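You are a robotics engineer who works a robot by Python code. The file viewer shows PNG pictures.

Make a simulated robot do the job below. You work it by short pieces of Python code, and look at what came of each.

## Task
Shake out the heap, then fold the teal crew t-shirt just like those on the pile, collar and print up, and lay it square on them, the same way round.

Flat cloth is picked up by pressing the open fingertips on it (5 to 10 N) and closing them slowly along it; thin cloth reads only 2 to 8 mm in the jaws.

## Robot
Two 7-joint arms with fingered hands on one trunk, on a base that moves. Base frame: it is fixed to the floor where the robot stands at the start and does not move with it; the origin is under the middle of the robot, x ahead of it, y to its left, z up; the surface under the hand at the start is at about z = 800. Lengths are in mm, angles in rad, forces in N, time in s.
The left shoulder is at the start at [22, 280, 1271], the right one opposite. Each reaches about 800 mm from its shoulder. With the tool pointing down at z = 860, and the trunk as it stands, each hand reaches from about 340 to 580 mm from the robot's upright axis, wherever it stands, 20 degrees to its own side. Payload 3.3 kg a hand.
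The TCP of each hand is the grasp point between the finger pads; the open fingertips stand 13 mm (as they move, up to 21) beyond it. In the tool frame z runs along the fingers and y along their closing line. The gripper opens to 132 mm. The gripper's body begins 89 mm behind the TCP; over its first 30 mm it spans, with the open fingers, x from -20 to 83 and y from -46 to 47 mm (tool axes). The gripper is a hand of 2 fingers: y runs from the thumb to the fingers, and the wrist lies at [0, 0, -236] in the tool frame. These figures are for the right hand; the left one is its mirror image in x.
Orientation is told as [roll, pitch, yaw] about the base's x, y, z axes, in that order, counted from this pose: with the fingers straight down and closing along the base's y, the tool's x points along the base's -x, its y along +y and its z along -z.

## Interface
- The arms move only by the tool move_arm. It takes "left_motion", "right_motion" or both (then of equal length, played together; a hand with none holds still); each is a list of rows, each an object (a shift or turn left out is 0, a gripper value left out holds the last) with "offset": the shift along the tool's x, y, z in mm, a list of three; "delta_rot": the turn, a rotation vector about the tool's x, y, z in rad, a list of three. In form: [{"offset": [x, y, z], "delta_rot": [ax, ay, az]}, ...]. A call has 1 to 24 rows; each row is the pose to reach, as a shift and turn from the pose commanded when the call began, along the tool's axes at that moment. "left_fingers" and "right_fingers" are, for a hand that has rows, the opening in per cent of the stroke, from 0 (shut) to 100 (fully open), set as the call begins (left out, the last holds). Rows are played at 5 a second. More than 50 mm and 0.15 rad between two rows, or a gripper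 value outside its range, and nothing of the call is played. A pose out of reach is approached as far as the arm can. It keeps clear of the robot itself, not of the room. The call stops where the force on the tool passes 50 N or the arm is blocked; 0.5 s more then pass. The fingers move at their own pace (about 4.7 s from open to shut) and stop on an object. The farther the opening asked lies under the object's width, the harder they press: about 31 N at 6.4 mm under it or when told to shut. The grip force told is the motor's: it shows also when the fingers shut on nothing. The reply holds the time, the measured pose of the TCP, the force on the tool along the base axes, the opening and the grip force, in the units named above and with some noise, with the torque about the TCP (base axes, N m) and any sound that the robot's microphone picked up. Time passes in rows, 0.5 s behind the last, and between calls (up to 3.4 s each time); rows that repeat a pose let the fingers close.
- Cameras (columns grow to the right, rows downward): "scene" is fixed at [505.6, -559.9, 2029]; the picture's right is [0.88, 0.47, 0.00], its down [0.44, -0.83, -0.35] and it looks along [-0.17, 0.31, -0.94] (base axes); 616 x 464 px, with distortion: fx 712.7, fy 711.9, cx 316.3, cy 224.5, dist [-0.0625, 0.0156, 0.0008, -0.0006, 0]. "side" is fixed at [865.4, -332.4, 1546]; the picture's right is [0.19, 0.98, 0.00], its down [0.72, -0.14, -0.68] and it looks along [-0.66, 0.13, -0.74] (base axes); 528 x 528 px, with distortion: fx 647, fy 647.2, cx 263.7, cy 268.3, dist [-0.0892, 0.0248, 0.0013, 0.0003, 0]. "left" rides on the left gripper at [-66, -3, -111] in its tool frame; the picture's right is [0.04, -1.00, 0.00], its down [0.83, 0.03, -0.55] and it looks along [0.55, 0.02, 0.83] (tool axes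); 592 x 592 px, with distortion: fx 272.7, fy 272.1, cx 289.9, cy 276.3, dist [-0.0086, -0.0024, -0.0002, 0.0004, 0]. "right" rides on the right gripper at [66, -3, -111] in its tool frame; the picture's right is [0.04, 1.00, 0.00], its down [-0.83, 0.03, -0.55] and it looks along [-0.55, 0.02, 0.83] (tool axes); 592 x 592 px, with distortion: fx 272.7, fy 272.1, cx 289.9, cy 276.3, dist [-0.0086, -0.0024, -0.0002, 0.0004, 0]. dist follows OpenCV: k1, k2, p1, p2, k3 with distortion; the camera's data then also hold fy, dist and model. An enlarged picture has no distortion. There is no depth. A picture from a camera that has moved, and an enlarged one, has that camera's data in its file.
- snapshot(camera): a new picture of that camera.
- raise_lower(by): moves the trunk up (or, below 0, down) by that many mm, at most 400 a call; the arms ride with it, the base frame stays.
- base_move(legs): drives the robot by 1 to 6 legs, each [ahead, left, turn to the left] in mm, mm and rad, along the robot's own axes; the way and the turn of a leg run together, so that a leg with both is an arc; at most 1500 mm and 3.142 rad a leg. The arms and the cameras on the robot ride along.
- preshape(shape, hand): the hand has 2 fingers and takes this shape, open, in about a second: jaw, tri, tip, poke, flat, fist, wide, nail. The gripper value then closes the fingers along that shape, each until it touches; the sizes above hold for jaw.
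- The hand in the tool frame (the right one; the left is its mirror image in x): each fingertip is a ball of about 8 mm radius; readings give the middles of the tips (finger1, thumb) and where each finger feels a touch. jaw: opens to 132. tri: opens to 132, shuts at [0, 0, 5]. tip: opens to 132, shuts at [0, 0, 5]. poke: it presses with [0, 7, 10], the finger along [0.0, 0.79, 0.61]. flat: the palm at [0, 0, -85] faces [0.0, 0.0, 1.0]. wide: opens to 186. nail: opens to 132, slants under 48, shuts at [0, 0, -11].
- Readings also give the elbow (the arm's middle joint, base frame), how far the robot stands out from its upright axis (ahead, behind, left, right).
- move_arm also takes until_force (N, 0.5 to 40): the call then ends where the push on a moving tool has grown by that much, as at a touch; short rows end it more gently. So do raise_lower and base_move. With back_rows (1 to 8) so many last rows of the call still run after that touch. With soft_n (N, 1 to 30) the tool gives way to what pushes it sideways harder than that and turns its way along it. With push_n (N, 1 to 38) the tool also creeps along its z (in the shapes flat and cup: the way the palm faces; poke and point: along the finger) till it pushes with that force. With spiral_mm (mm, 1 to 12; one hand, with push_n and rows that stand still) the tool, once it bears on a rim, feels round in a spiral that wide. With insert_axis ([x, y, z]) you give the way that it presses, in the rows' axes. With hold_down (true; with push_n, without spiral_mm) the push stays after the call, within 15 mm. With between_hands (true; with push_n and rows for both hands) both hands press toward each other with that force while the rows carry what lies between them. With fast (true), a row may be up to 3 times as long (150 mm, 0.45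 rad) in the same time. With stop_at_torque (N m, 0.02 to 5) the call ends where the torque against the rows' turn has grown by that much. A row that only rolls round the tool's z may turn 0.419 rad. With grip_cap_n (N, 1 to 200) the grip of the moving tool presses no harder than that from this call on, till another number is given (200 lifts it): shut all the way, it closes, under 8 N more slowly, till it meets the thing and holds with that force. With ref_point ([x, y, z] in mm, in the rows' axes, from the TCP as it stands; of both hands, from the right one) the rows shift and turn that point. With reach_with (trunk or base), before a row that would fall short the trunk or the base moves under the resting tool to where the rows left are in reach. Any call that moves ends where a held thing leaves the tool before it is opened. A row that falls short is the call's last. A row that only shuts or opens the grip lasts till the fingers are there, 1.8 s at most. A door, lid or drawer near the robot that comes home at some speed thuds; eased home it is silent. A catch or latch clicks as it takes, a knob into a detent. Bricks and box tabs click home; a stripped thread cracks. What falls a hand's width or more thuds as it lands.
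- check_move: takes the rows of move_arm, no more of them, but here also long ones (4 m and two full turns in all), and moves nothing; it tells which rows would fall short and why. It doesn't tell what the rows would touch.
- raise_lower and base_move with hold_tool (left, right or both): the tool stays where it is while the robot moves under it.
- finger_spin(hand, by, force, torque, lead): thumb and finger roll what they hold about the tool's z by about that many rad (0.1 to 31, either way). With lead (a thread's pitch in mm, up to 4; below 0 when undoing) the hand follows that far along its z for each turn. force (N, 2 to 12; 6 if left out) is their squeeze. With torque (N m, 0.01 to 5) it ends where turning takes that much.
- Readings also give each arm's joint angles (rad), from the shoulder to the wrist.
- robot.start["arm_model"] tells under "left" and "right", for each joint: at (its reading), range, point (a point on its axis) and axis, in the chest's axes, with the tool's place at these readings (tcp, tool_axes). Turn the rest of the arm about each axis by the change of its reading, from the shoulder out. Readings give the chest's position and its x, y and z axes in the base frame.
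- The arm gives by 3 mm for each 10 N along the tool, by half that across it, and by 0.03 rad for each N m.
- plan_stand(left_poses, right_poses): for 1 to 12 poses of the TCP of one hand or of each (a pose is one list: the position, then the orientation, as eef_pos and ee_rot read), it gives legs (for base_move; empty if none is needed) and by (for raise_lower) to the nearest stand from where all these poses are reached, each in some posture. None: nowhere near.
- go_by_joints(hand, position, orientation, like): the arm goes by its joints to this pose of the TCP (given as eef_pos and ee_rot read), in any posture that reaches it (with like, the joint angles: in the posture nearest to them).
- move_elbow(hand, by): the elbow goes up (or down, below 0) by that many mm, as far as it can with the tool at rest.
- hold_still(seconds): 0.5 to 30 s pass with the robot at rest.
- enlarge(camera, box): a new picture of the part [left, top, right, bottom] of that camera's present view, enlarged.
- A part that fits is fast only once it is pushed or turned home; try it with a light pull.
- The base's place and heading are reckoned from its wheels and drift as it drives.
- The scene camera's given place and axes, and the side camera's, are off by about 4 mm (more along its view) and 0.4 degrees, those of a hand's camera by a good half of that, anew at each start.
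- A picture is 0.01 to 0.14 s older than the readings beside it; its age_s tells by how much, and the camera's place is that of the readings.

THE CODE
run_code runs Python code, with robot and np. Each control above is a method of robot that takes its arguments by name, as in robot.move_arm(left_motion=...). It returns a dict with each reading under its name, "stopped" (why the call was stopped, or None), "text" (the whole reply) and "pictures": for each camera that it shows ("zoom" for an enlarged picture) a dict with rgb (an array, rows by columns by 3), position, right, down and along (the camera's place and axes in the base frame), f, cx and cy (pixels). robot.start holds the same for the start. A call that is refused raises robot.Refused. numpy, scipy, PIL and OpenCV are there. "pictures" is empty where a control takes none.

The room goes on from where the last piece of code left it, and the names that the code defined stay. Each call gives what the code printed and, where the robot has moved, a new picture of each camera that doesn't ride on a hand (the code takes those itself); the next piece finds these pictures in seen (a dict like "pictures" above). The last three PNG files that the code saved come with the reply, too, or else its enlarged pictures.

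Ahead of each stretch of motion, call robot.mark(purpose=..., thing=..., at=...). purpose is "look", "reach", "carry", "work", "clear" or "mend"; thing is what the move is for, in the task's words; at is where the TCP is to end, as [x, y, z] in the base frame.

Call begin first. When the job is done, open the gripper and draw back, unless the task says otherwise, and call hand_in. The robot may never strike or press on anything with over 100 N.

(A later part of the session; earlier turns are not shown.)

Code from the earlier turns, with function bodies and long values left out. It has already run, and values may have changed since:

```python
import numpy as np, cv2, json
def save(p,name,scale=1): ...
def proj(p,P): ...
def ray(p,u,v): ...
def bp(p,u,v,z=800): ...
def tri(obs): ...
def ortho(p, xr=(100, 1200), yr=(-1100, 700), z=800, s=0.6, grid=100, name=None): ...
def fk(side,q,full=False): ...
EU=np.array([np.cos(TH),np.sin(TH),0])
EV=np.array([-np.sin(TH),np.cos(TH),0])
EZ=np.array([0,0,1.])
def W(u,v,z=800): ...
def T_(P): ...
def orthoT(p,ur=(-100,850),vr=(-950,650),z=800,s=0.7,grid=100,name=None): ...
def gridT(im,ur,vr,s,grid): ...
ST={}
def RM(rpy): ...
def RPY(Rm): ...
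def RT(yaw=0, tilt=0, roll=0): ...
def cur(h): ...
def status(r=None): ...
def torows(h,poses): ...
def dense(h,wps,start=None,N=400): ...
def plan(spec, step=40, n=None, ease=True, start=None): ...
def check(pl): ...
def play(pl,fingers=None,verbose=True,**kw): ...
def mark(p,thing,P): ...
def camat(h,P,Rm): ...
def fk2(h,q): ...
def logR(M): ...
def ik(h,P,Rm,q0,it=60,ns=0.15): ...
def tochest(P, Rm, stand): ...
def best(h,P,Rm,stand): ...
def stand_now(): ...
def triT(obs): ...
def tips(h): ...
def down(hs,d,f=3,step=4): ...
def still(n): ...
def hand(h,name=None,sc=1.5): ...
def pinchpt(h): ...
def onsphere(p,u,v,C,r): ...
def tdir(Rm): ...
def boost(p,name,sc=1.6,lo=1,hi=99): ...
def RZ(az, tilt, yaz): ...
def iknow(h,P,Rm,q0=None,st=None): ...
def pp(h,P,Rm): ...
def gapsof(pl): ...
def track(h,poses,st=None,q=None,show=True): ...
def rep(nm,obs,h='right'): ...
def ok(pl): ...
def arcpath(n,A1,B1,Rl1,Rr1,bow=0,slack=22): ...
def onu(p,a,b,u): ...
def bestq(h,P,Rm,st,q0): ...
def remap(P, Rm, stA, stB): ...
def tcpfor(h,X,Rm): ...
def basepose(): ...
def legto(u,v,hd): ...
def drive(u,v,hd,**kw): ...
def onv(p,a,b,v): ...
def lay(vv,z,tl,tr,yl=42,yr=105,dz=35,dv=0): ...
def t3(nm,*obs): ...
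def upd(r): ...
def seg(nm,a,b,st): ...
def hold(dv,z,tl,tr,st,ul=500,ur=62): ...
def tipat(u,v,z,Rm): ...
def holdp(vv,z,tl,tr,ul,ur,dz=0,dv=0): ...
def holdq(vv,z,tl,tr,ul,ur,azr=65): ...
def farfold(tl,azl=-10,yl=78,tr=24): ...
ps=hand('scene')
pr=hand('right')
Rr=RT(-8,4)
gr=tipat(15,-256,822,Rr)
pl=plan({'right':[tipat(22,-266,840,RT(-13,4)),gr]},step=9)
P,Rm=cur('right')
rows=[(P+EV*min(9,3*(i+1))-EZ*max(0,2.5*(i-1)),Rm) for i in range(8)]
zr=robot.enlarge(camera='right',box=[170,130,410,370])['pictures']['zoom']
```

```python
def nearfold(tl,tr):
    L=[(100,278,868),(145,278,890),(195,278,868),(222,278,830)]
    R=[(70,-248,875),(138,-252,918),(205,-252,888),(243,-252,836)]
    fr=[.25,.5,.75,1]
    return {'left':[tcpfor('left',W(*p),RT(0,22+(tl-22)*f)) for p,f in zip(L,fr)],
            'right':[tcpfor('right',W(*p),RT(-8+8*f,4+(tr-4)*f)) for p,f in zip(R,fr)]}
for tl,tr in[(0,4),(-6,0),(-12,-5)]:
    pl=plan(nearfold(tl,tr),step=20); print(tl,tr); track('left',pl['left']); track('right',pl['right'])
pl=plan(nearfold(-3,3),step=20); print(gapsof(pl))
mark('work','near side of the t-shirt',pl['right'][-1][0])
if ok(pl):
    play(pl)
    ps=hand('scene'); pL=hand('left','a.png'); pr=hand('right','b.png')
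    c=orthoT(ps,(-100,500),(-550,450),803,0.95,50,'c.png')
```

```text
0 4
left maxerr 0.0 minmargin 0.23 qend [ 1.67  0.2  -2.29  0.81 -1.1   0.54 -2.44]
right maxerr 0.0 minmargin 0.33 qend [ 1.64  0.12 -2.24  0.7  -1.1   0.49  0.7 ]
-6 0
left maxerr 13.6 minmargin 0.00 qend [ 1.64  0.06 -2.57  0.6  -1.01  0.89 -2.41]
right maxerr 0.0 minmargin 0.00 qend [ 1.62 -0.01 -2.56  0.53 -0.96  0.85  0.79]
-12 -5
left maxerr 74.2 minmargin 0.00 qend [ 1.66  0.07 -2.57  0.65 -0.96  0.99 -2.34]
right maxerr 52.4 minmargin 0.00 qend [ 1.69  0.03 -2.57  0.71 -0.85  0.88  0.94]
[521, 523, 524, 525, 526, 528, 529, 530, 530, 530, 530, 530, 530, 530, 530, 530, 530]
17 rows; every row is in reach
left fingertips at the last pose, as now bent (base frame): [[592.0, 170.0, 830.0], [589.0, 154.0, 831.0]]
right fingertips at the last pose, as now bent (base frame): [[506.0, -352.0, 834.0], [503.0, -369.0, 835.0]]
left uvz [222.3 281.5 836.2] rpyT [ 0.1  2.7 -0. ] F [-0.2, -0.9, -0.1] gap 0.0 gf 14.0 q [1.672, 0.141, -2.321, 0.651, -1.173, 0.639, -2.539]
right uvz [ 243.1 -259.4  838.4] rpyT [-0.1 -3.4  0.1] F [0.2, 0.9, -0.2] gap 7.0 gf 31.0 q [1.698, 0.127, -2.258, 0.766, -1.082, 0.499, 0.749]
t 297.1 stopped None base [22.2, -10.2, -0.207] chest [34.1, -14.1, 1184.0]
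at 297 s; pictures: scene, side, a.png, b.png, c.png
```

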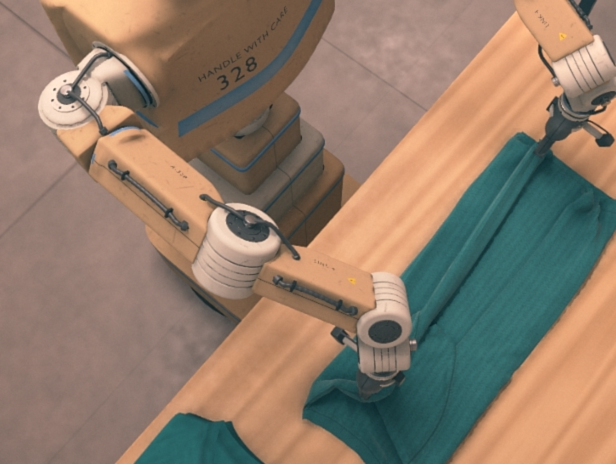

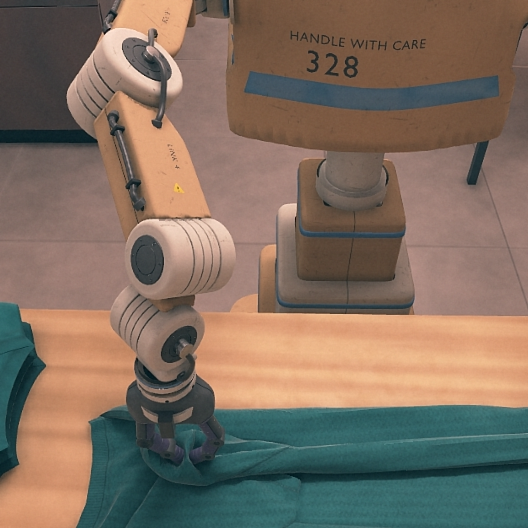

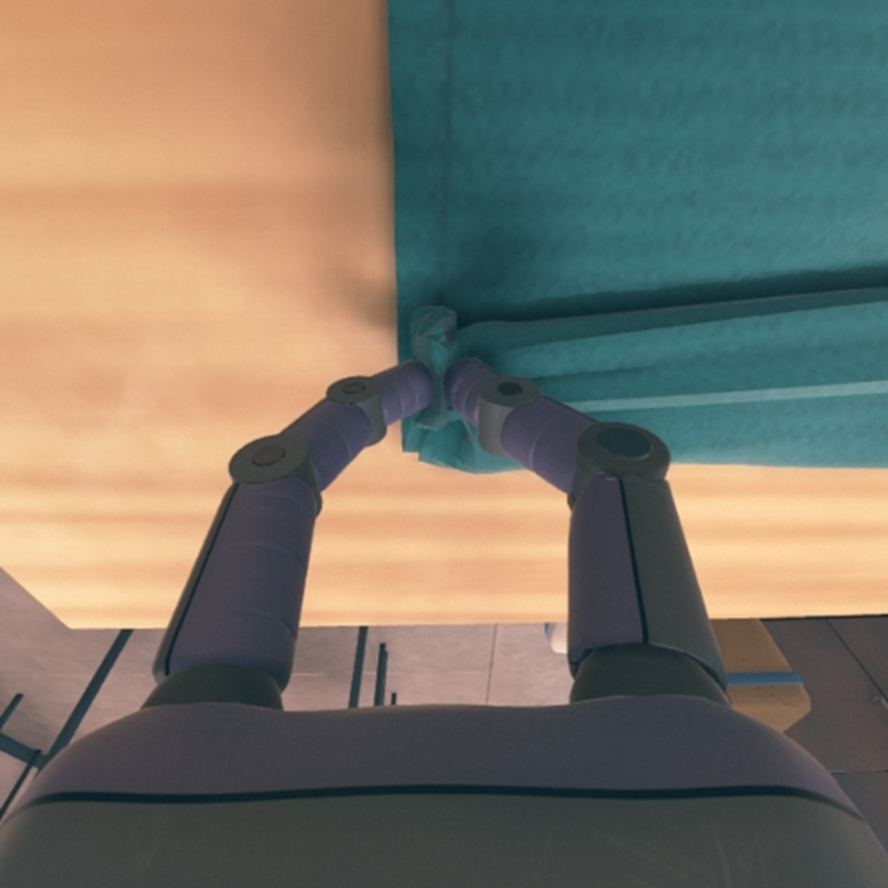

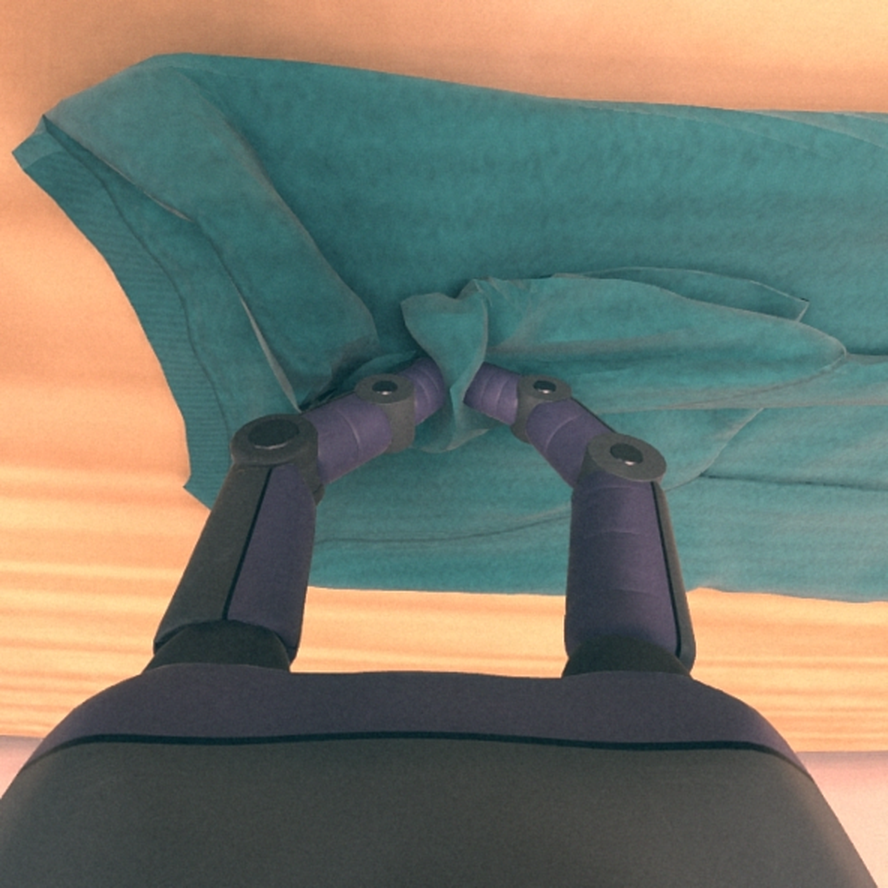

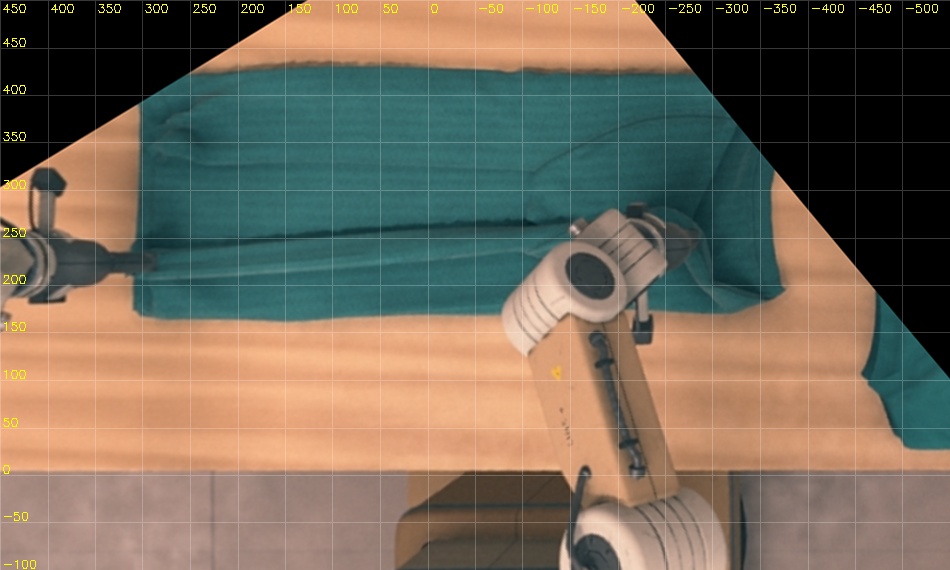

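```python
am=robot.start['arm_model']
for h in('left','right'):
    js=am[h]['joints'] if 'joints' in am[h] else am[h]
    try: print(h,[j['range'] for j in js])
    except Exception as e: print(h,type(js),list(js)[:10])
st0=stand_now(); print(st0)
for bu in(-230,-190,-160):
  for cz in(1184,1260):
    st=(bu+(st0[0]-basepose()[0]),st0[1],0,cz); out=[]
    for h,X,tl in(('left',(215,278,828),(-20,-35,-45)),('right',(245,-252,832),(-25,-40,-55))):
        q=np.array(ST[h+'_joint angles'])
        for t in tl:
            P,Rm=tcpfor(h,W(*X),RT(0,t)); q,e,m,el=iknow(h,P,Rm,q0=q,st=st); q,e,m,el=iknow(h,P,Rm,q0=q,st=st); out.append('%s%d:%.0f/%.2f'%(h[0],t,e,m))
    print(bu,cz,out)
zs=robot.enlarge(camera='side',box=[60,330,400,528])['pictures']['zoom']; save(zs,'a.png',1.8)
zs=robot.enlarge(camera='scene',box=[280,100,616,464])['pictures']['zoom']; save(zs,'b.png',1.6)
```

```text
left <class 'dict'> ['at', 'range', 'point', 'axis', 'slides', 'tcp', 'tool_axes']
right <class 'dict'> ['at', 'range', 'point', 'axis', 'slides', 'tcp', 'tool_axes']
(np.float64(-287.35402164707176), np.float64(-6.917301008273154), np.float64(-0.20022635920804036), np.float64(1184.0))
-230 1184 ['l-20:16/0.00', 'l-35:137/0.00', 'l-45:192/0.00', 'r-25:125/0.00', 'r-40:234/0.00', 'r-55:281/0.00']
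-230 1260 ['l-20:44/0.00', 'l-35:198/0.00', 'l-45:249/0.00', 'r-25:156/0.00', 'r-40:266/0.00', 'r-55:304/0.00']
-190 1184 ['l-20:0/0.19', 'l-35:107/0.00', 'l-45:169/0.00', 'r-25:49/0.00', 'r-40:176/0.00', 'r-55:235/0.00']
-190 1260 ['l-20:0/0.17', 'l-35:130/0.00', 'l-45:196/0.00', 'r-25:71/0.00', 'r-40:214/0.00', 'r-55:269/0.00']
-160 1184 ['l-20:0/0.26', 'l-35:47/0.00', 'l-45:135/0.00', 'r-25:0/0.01', 'r-40:124/0.00', 'r-55:193/0.00']
-160 1260 ['l-20:0/0.30', 'l-35:73/0.00', 'l-45:171/0.00', 'r-25:17/0.00', 'r-40:145/0.00', 'r-55:208/0.00']
at 297 s; pictures: a.png, b.png
```

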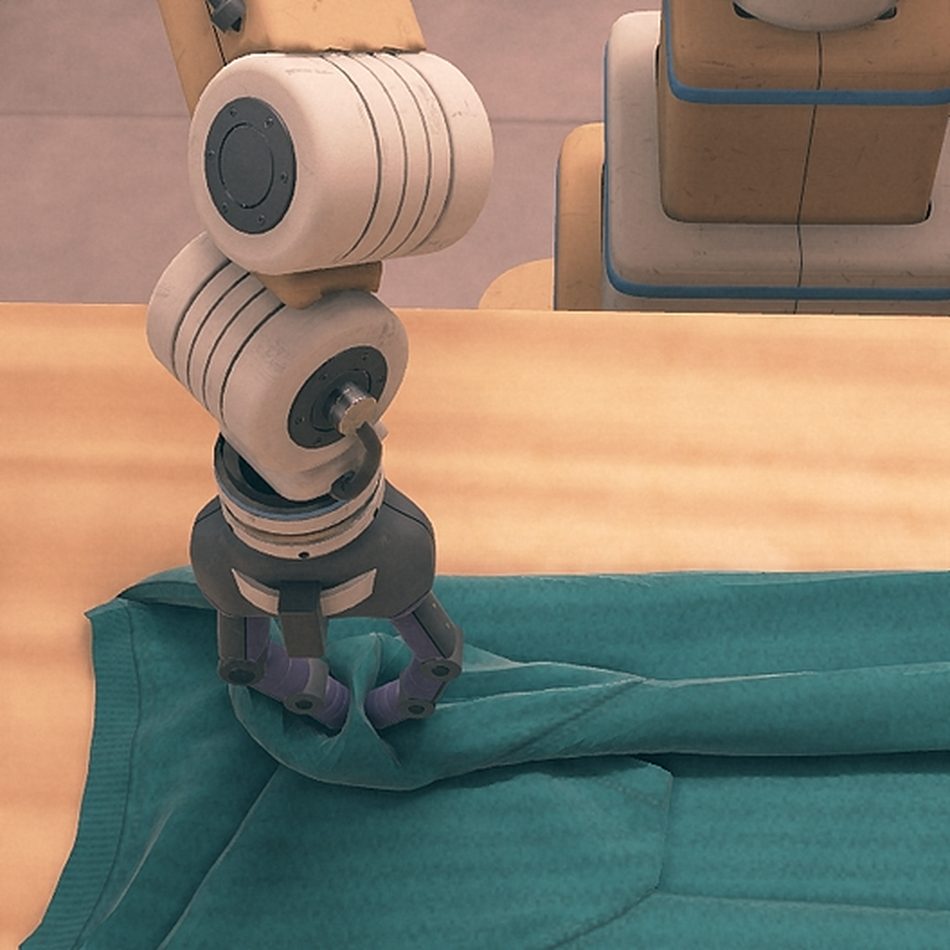

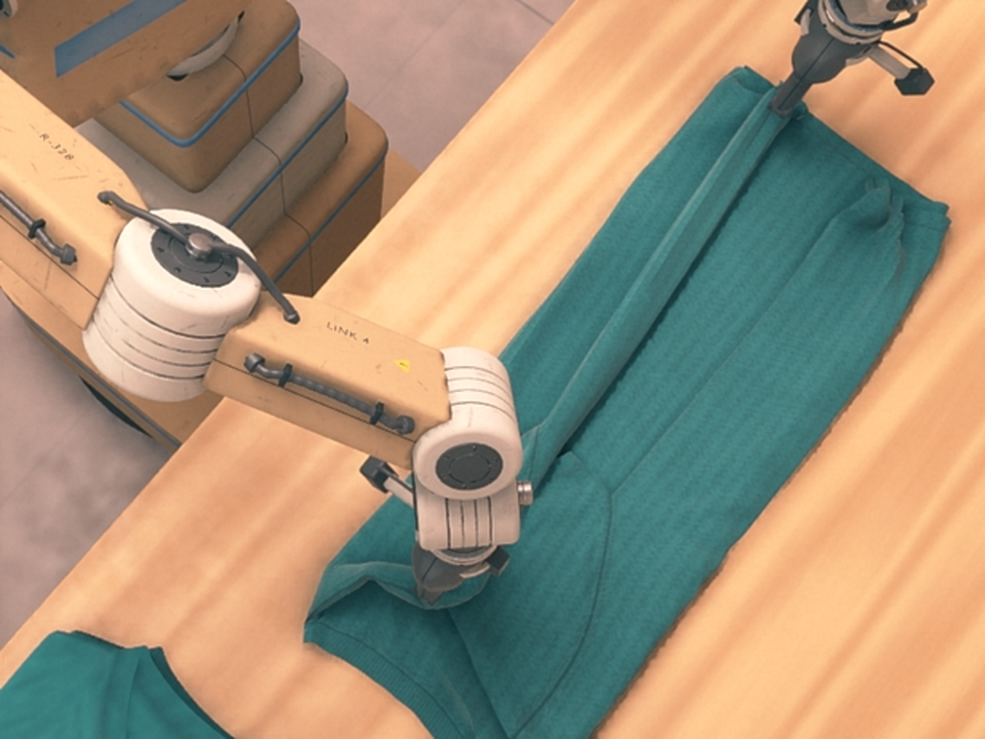

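```python
L=[(190,278,868),(146,278,893),(112,278,862),(92,278,842),(88,278,837)]
R=[(195,-250,880),(135,-250,918),(92,-248,876),(72,-246,850),(104,-246,822)]
spec={'left':[tcpfor('left',W(*p),RT(0,t)) for p,t in zip(L,(-3,-3,0,3,3))],
      'right':[tcpfor('right',W(*p),RT(0,t)) for p,t in zip(R,(0,-5,-5,-5,0))]}
pl=plan(spec,step=20); print(gapsof(pl))
mark('mend','near side of the t-shirt',pl['right'][-1][0])
if ok(pl):
    n=len(pl['left']); 
    play(pl)
    ps=hand('scene'); pr=hand('right','b.png')
    zs=robot.enlarge(camera='side',box=[60,260,400,500])['pictures']['zoom']; save(zs,'a.png',1.8)
    c=orthoT(ps,(-100,500),(-550,450),803,0.95,50,'c.png')
```

```text
[529, 529, 528, 528, 528, 528, 528, 528, 527, 527, 526, 524, 524, 523, 524]
15 rows; every row is in reach
left fingertips at the last pose, as now bent (base frame): [[461.0, 197.0, 837.0], [457.0, 181.0, 838.0]]
right fingertips at the last pose, as now bent (base frame): [[371.0, -319.0, 821.0], [367.0, -336.0, 822.0]]
left uvz [ 87.5 280.8 842.6] rpyT [-0.  -2.5 -0. ] F [-0.3, -0.2, 0.3] gap 0.0 gf 14.4 q [1.817, 0.686, -2.051, 1.881, -1.176, 0.014, -1.972]
right uvz [ 104.4 -253.1  825.3] rpyT [0.2 0.3 0.1] F [0.0, 0.2, 0.0] gap 7.0 gf 30.6 q [1.777, 0.487, -2.087, 1.691, -1.121, 0.106, 1.183]
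t 301.5 stopped None base [22.2, -10.2, -0.207] chest [33.2, -13.8, 1183.0]
at 302 s; pictures: scene, side, b.png, a.png, c.png
```

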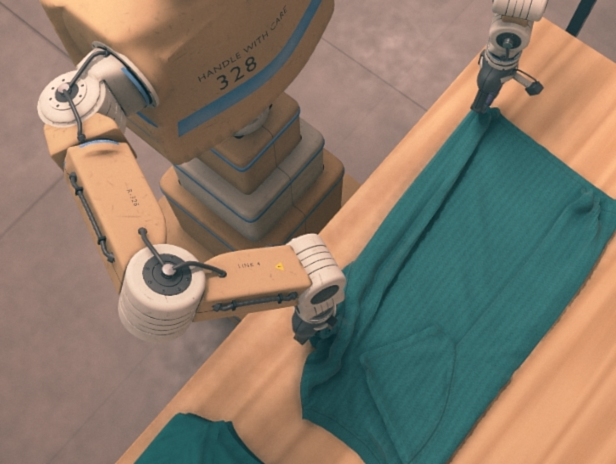

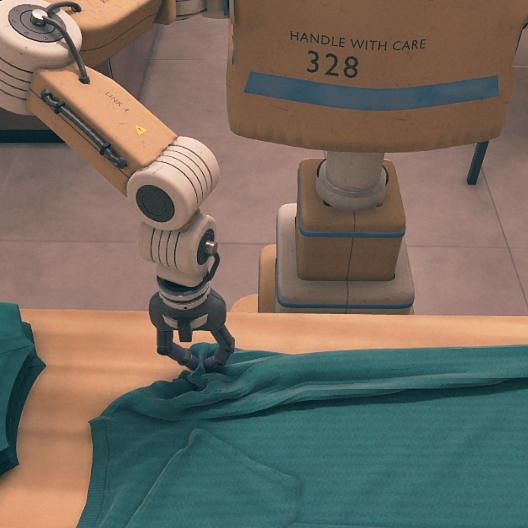

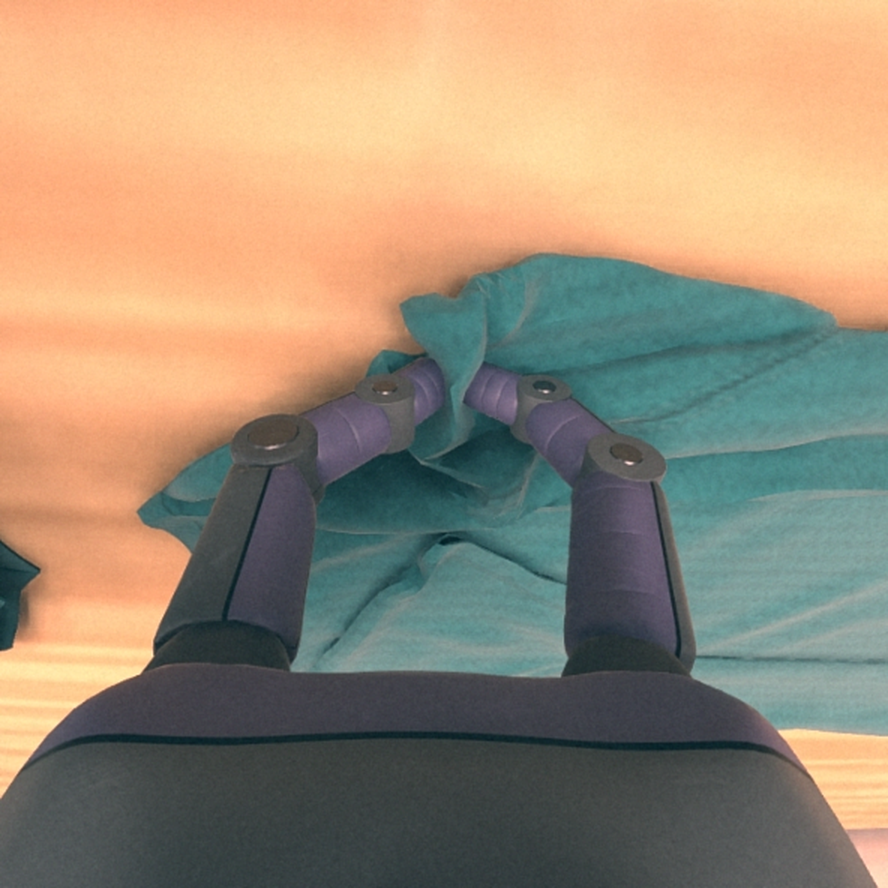

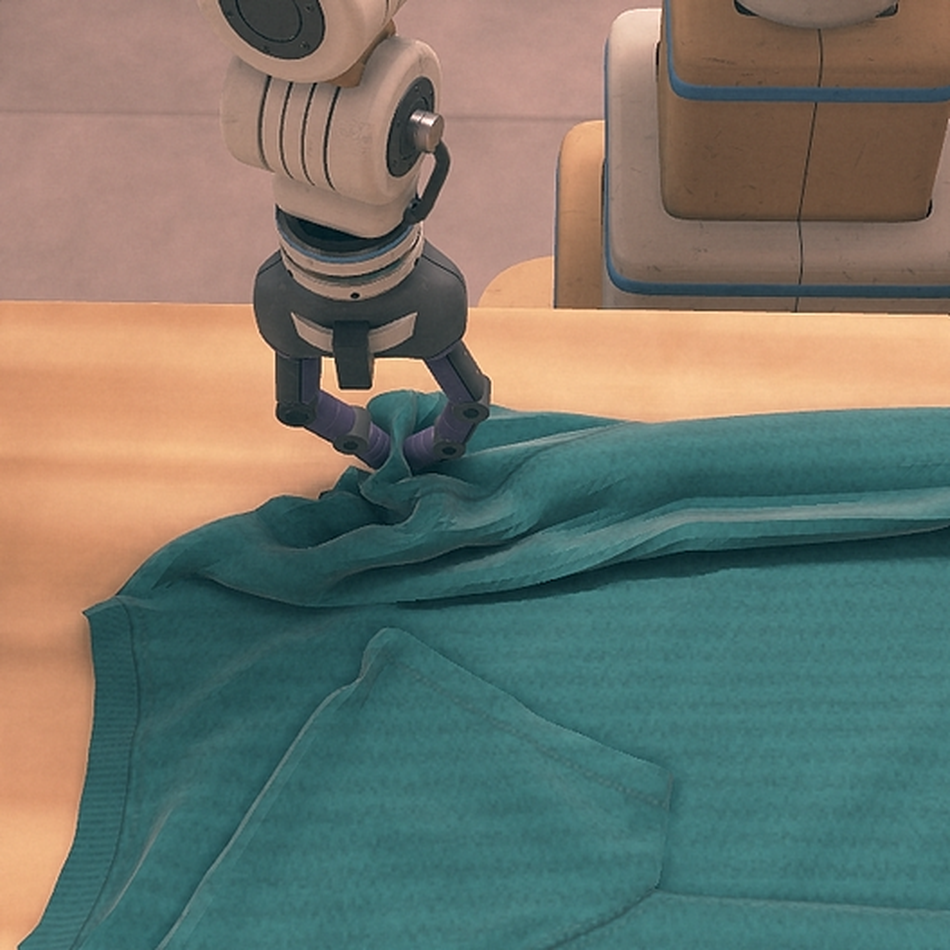

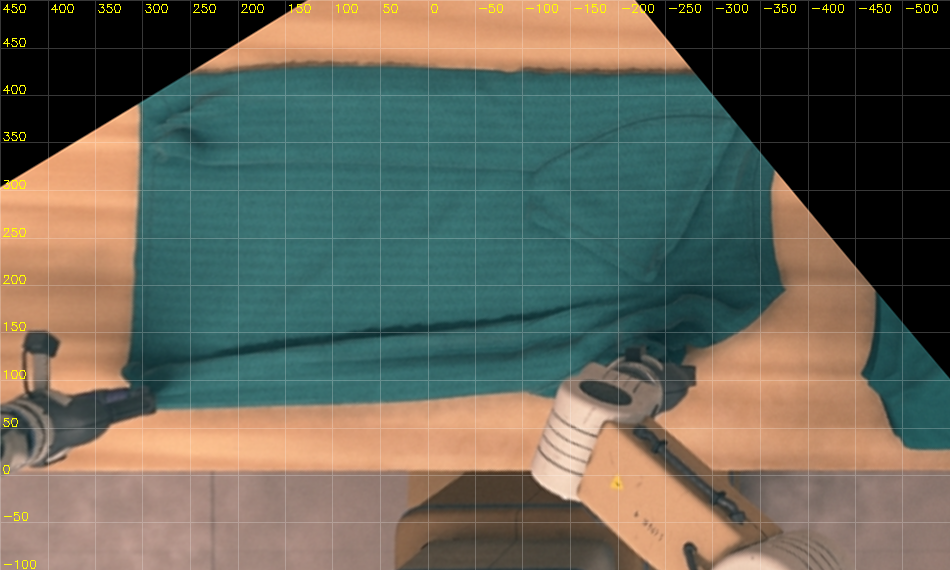

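```python
zr=robot.enlarge(camera='right',box=[180,130,420,370])['pictures']['zoom']; save(zr,'a.png',1.5)
P,Rm=cur('right')
rows=[(P,Rm)]*3+[(P+EZ*z-EU*z*0.25,Rm) for z in(8,22,42,62,72)]
play({'right':rows},fingers={'right':26})
zr2=robot.enlarge(camera='right',box=[160,100,440,380])['pictures']['zoom']; save(zr2,'b.png',1.6)
zs=robot.enlarge(camera='side',box=[80,290,330,460])['pictures']['zoom']; save(zs,'c.png',1.8)
```

```text
left uvz [ 87.5 281.2 843.1] rpyT [-0.  -2.5 -0. ] F [-0.2, -0.1, 0.1] gap 0.0 gf 14.3 q [1.819, 0.688, -2.051, 1.883, -1.178, 0.014, -1.972]
right uvz [  86.4 -253.3  897.9] rpyT [ 0.2  0.2 -0. ] F [-0.2, 0.4, 0.1] gap 34.9 gf 0.1 q [1.939, 0.553, -1.993, 1.862, -1.257, 0.208, 1.279]
t 304.3 stopped None base [22.2, -10.2, -0.207] chest [33.0, -13.9, 1183.0]
at 304 s; pictures: scene, side, a.png, b.png, c.png
```

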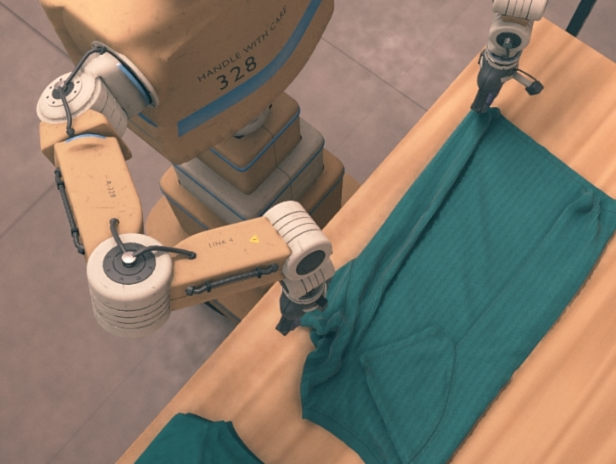

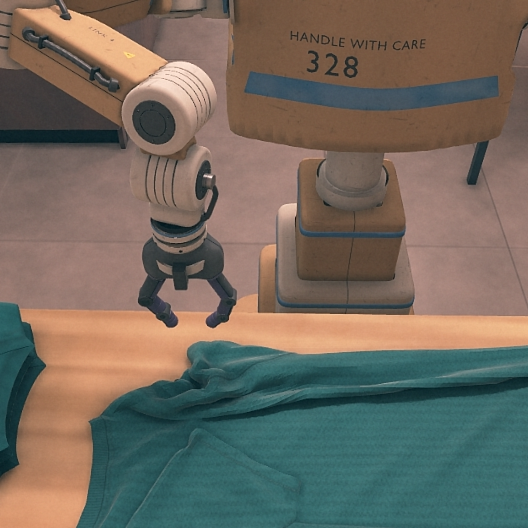

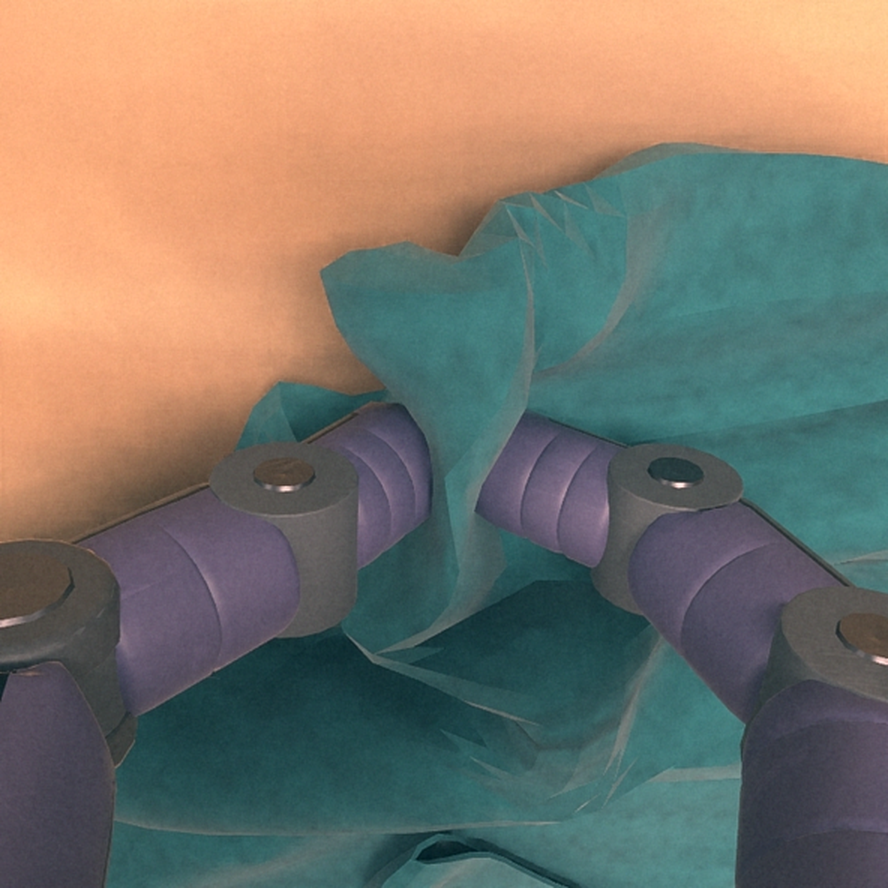

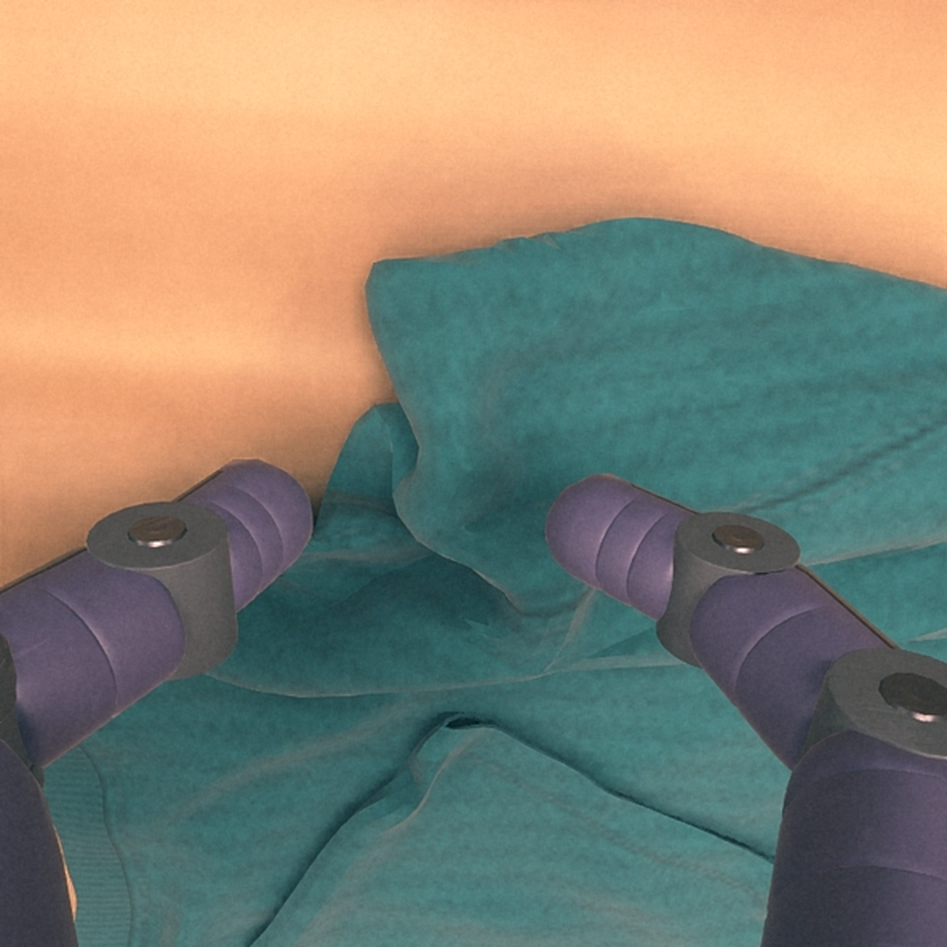

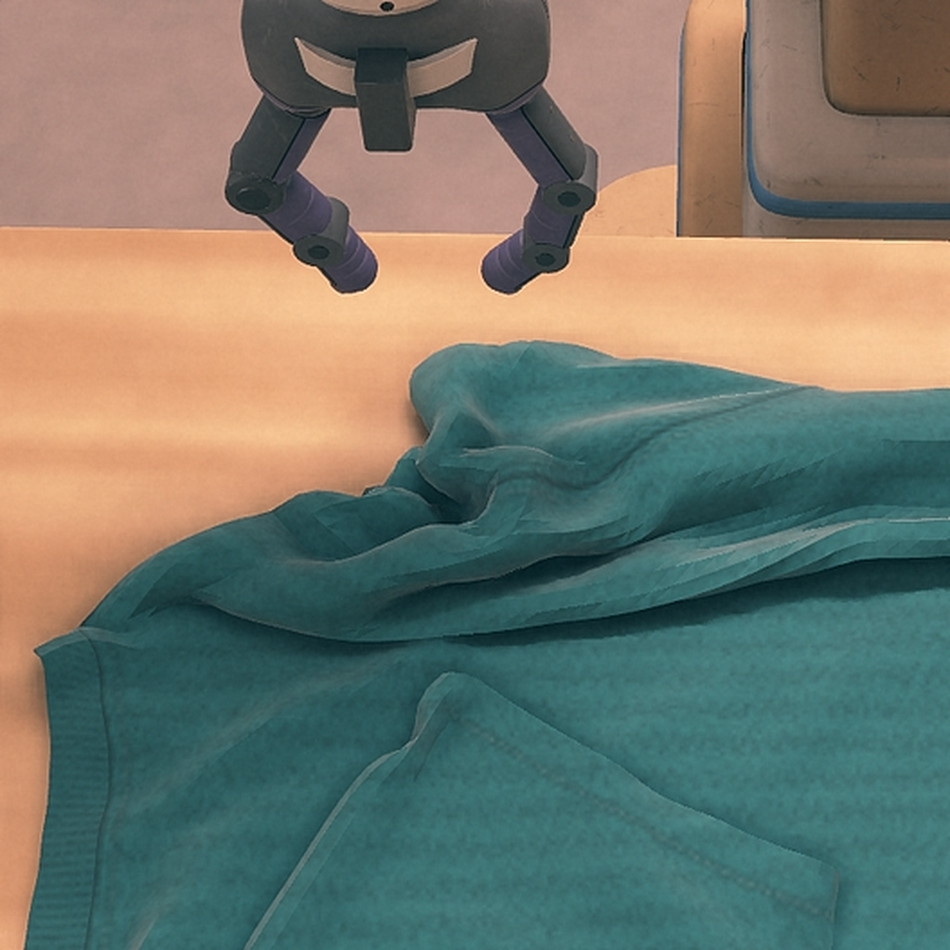

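```python
pr=hand('right'); ps=hand('scene')
B=orthoT(pr,(0,250),(-400,-80),812,2.8,25,'b.png')
t3('corner',(zr2,373,263),(zs,412*1.6/1.8,378*1.6/1.8))
for nm,a,b in[('corner',373,263),('mid',520,238),('outer',640,218),('low',800,257),('cufftop',380,405)]:
    print(nm,[T_(bp(zr2,a/1.6,b/1.6,z)).round(0) for z in(805,815,825)])
```

```text
corner [  69. -266.  806.] [2. 2.]
corner [array([  69., -268.,  805.]), array([  67., -267.,  815.]), array([  65., -267.,  825.])]
mid [array([  63., -237.,  805.]), array([  61., -238.,  815.]), array([  59., -239.,  825.])]
outer [array([  58., -212.,  805.]), array([  56., -214.,  815.]), array([  54., -216.,  825.])]
low [array([  64., -177.,  805.]), array([  62., -180.,  815.]), array([  60., -184.,  825.])]
cufftop [array([ 101., -266.,  805.]), array([  97., -266.,  815.]), array([  93., -265.,  825.])]
at 304 s; pictures: b.png
```

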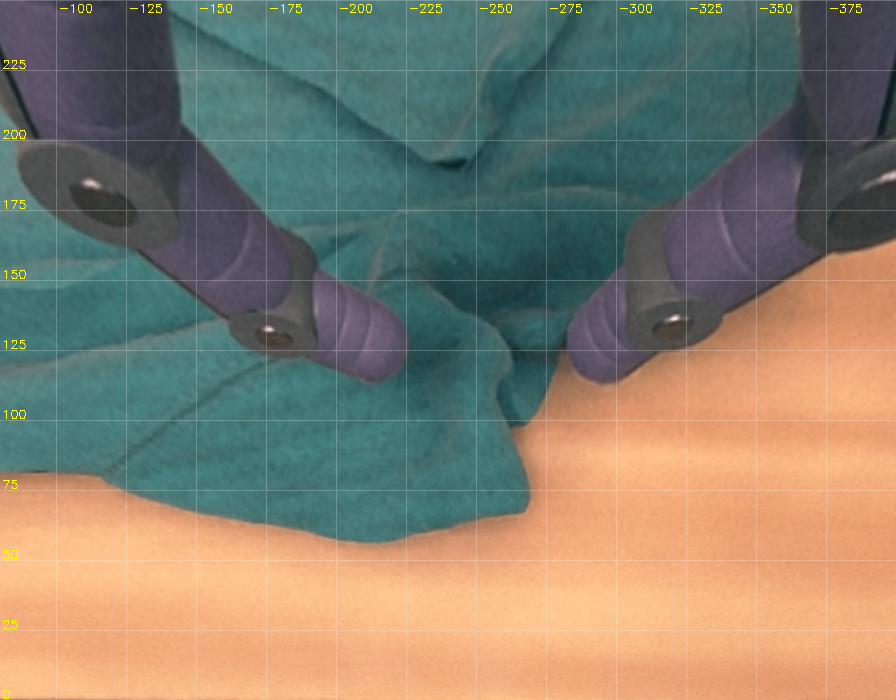

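```python
Rr=RT(84,0)
gr=tipat(69,-249,826,Rr)
pl=plan({'right':[tipat(72,-250,862,RT(70,0)),gr]},step=25)
track('right',pl['right'])
for t in(8,14): print(iknow('right',*tipat(270,-260,826,RZ(0,t,180)),q0=track('right',pl['right'],show=False)[0])[:3])
mark('reach','near sleeve of the t-shirt',gr[0])
if ok(pl):
    play(pl,fingers={'right':24})
    print(tips('right'))
    zr=robot.enlarge(camera='right',box=[170,130,410,370])['pictures']['zoom']; save(zr,'a.png',1.5)
```

```text
right maxerr 0.0 minmargin 0.35 qend [ 1.79  0.52 -2.13  1.87 -1.09  0.05 -0.16]
(array([ 1.59171726,  0.06728139, -2.27825108,  0.57299161, -1.02847981,
        0.50810833, -0.88164562]), np.float64(3.4910827769977124e-12), np.float64(0.2873789218618312))
(array([ 1.59832072,  0.25919915, -2.01695032,  0.90399707, -1.04414328,
        0.13231862, -0.84632093]), np.float64(6.733310778700881e-13), np.float64(0.4219367220434127))
21 rows; every row is in reach
right fingertips at the last pose, as now bent (base frame): [[310.0, -316.0, 825.0], [358.0, -331.0, 825.0]]
left uvz [ 87.4 281.3 843.1] rpyT [-0.  -2.5 -0. ] F [-0.4, -0.2, 0.0] gap 0.0 gf 14.5 q [1.815, 0.686, -2.053, 1.881, -1.176, 0.012, -1.972]
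right uvz [  68.6 -249.1  830.4] rpyT [ 0.4  0.2 84. ] F [0.3, 0.1, 0.5] gap 31.7 gf 0.0 q [1.864, 0.492, -2.19, 1.894, -1.038, 0.075, -0.12]
t 308.7 stopped None base [22.2, -10.2, -0.207] chest [33.1, -13.8, 1184.0]
[[  44.8 -246.8  824.8]
 [  92.3 -252.4  825.6]]
at 309 s; pictures: scene, side, a.png
```

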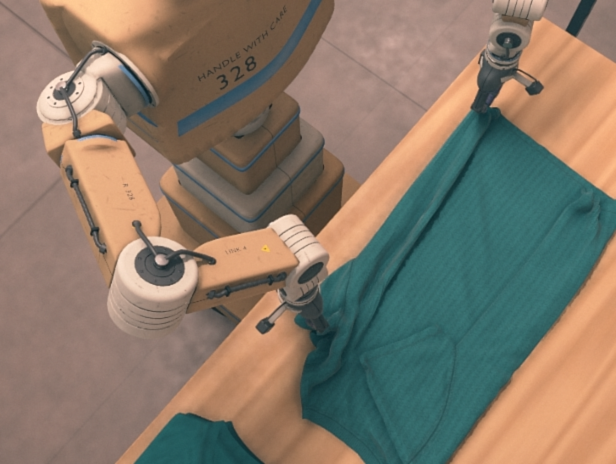

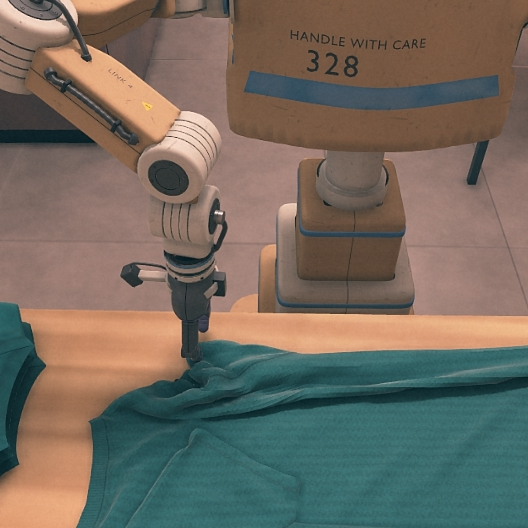

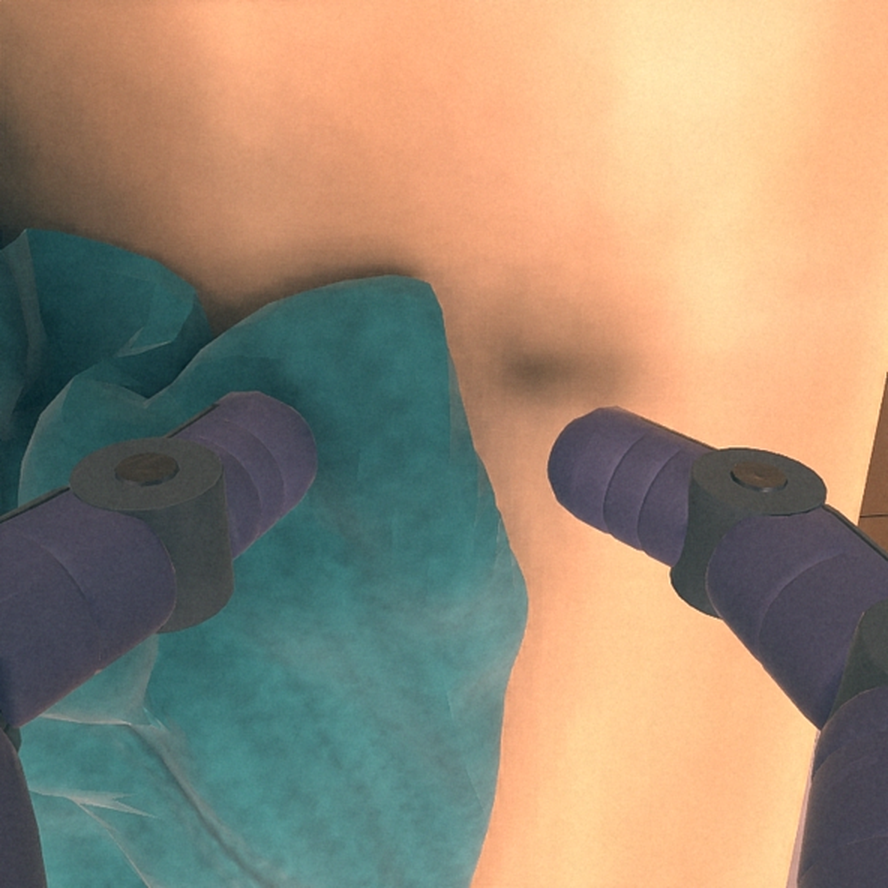

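```python
P,Rm=cur('right')
rows=[(P+(EU*5+EV*4)*min(1,(i+1)/2)-EZ*2.6*(i+1),Rm) for i in range(7)]
play({'right':rows},until_force=2.5)
r=upd(robot.move_arm(right_motion=still(8),right_fingers=0,push_n=3)); status()
print(tips('right'))
zr=robot.enlarge(camera='right',box=[170,130,410,370])['pictures']['zoom']; save(zr,'a.png',1.5)
```

```text
STOP stopped in row 7 (right hand): the force on the tool changed by as much as was asked; the commanded pose now lies on the row's line, as far along as the tool got
left uvz [ 87.3 281.3 843. ] rpyT [-0.  -2.5 -0. ] F [-0.5, 0.0, -0.1] gap 0.0 gf 14.1 q [1.815, 0.686, -2.053, 1.881, -1.176, 0.012, -1.972]
right uvz [  73.8 -244.6  818.2] rpyT [ 0.3  0.1 83.9] F [0.1, -0.3, 1.2] gap 32.0 gf 0.0 q [1.826, 0.468, -2.192, 1.847, -1.023, 0.061, -0.134]
t 310.6 stopped stopped in row 7 (right hand): the force on the tool changed by as much as was asked; the commanded pose now lies on the row's line, as far along as the tool got base [22.2, -10.2, -0.207] chest [33.0, -13.7, 1184.0]
left uvz [ 87.3 281.4 843.1] rpyT [-0.  -2.5 -0. ] F [-0.5, -0.2, 0.1] gap 0.0 gf 14.1 q [1.815, 0.686, -2.053, 1.881, -1.176, 0.012, -1.972]
right uvz [  74.1 -245.1  818.2] rpyT [ 0.2  0.1 83.9] F [0.9, -0.6, 2.9] gap 0.0 gf 30.7 q [1.826, 0.469, -2.192, 1.847, -1.023, 0.061, -0.138]
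t 314.0 stopped None base [22.2, -10.2, -0.207] chest [33.0, -13.6, 1184.1]
[[  66.3 -244.2  811.3]
 [  81.9 -246.2  813.2]]
at 314 s; pictures: scene, side, a.png
```

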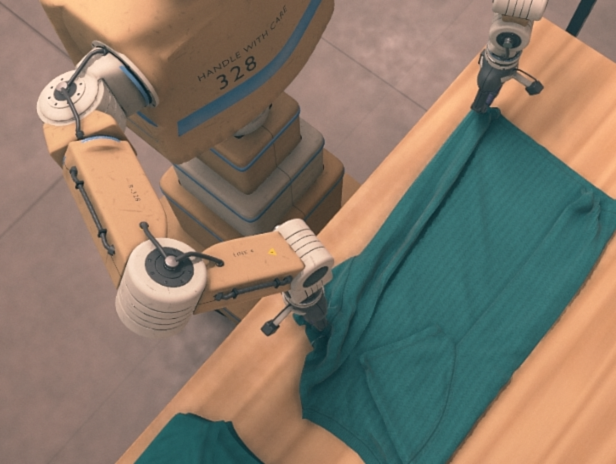

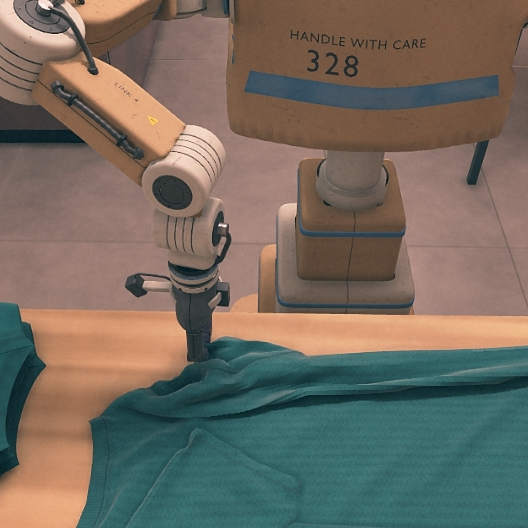

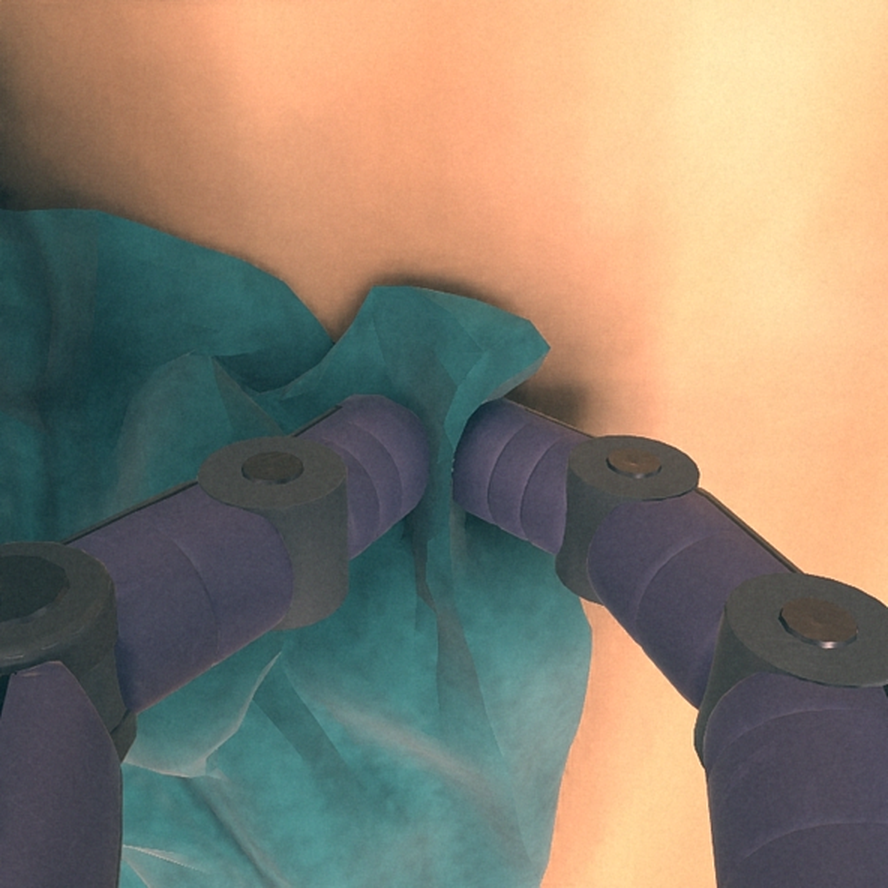

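```python
print(T_(pinchpt('left')).round(1),T_(pinchpt('right')).round(1))
L=[(95,278,846),(112,278,864)]
R=[(80,-252,875),(126,-258,924)]
spec={'left':[tcpfor('left',W(*p),RT(0,t)) for p,t in zip(L,(0,-6))],
      'right':[tcpfor('right',W(*p),RZ(0,t,y)) for p,t,y in zip(R,(1,3),(177,180))]}
pl=plan(spec,step=20); print(gapsof(pl))
mark('work','near side of the t-shirt',W(268,-258,830))
if ok(pl):
    play(pl)
    ps=hand('scene'); pr=hand('right','b.png')
    zs=robot.enlarge(camera='side',box=[60,230,400,500])['pictures']['zoom']; save(zs,'a.png',1.8)
    c=orthoT(ps,(-100,500),(-550,450),803,0.95,50,'c.png')
```

```text
[ 87.8 277.8 837.7] [  74.1 -245.2  812.3]
[524, 525, 528, 531, 534, 536, 538, 539]
8 rows; every row is in reach
left fingertips at the last pose, as now bent (base frame): [[484.0, 193.0, 863.0], [481.0, 176.0, 864.0]]
right fingertips at the last pose, as now bent (base frame): [[380.0, -341.0, 922.0], [395.0, -345.0, 924.0]]
left uvz [112.8 281.  869.9] rpyT [0.  5.8 0.1] F [-0.1, -0.3, -0.4] gap 0.0 gf 13.8 q [1.854, 0.546, -2.059, 1.555, -1.274, 0.304, -2.157]
right uvz [ 124.7 -257.6  929.3] rpyT [-3.1  0.1 90. ] F [0.4, 0.3, -0.2] gap 0.0 gf 31.0 q [2.075, 0.49, -2.121, 1.756, -1.169, 0.297, -0.351]
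t 316.4 stopped None base [22.2, -10.2, -0.207] chest [33.2, -13.8, 1184.1]
at 317 s; pictures: scene, side, b.png, a.png, c.png
```

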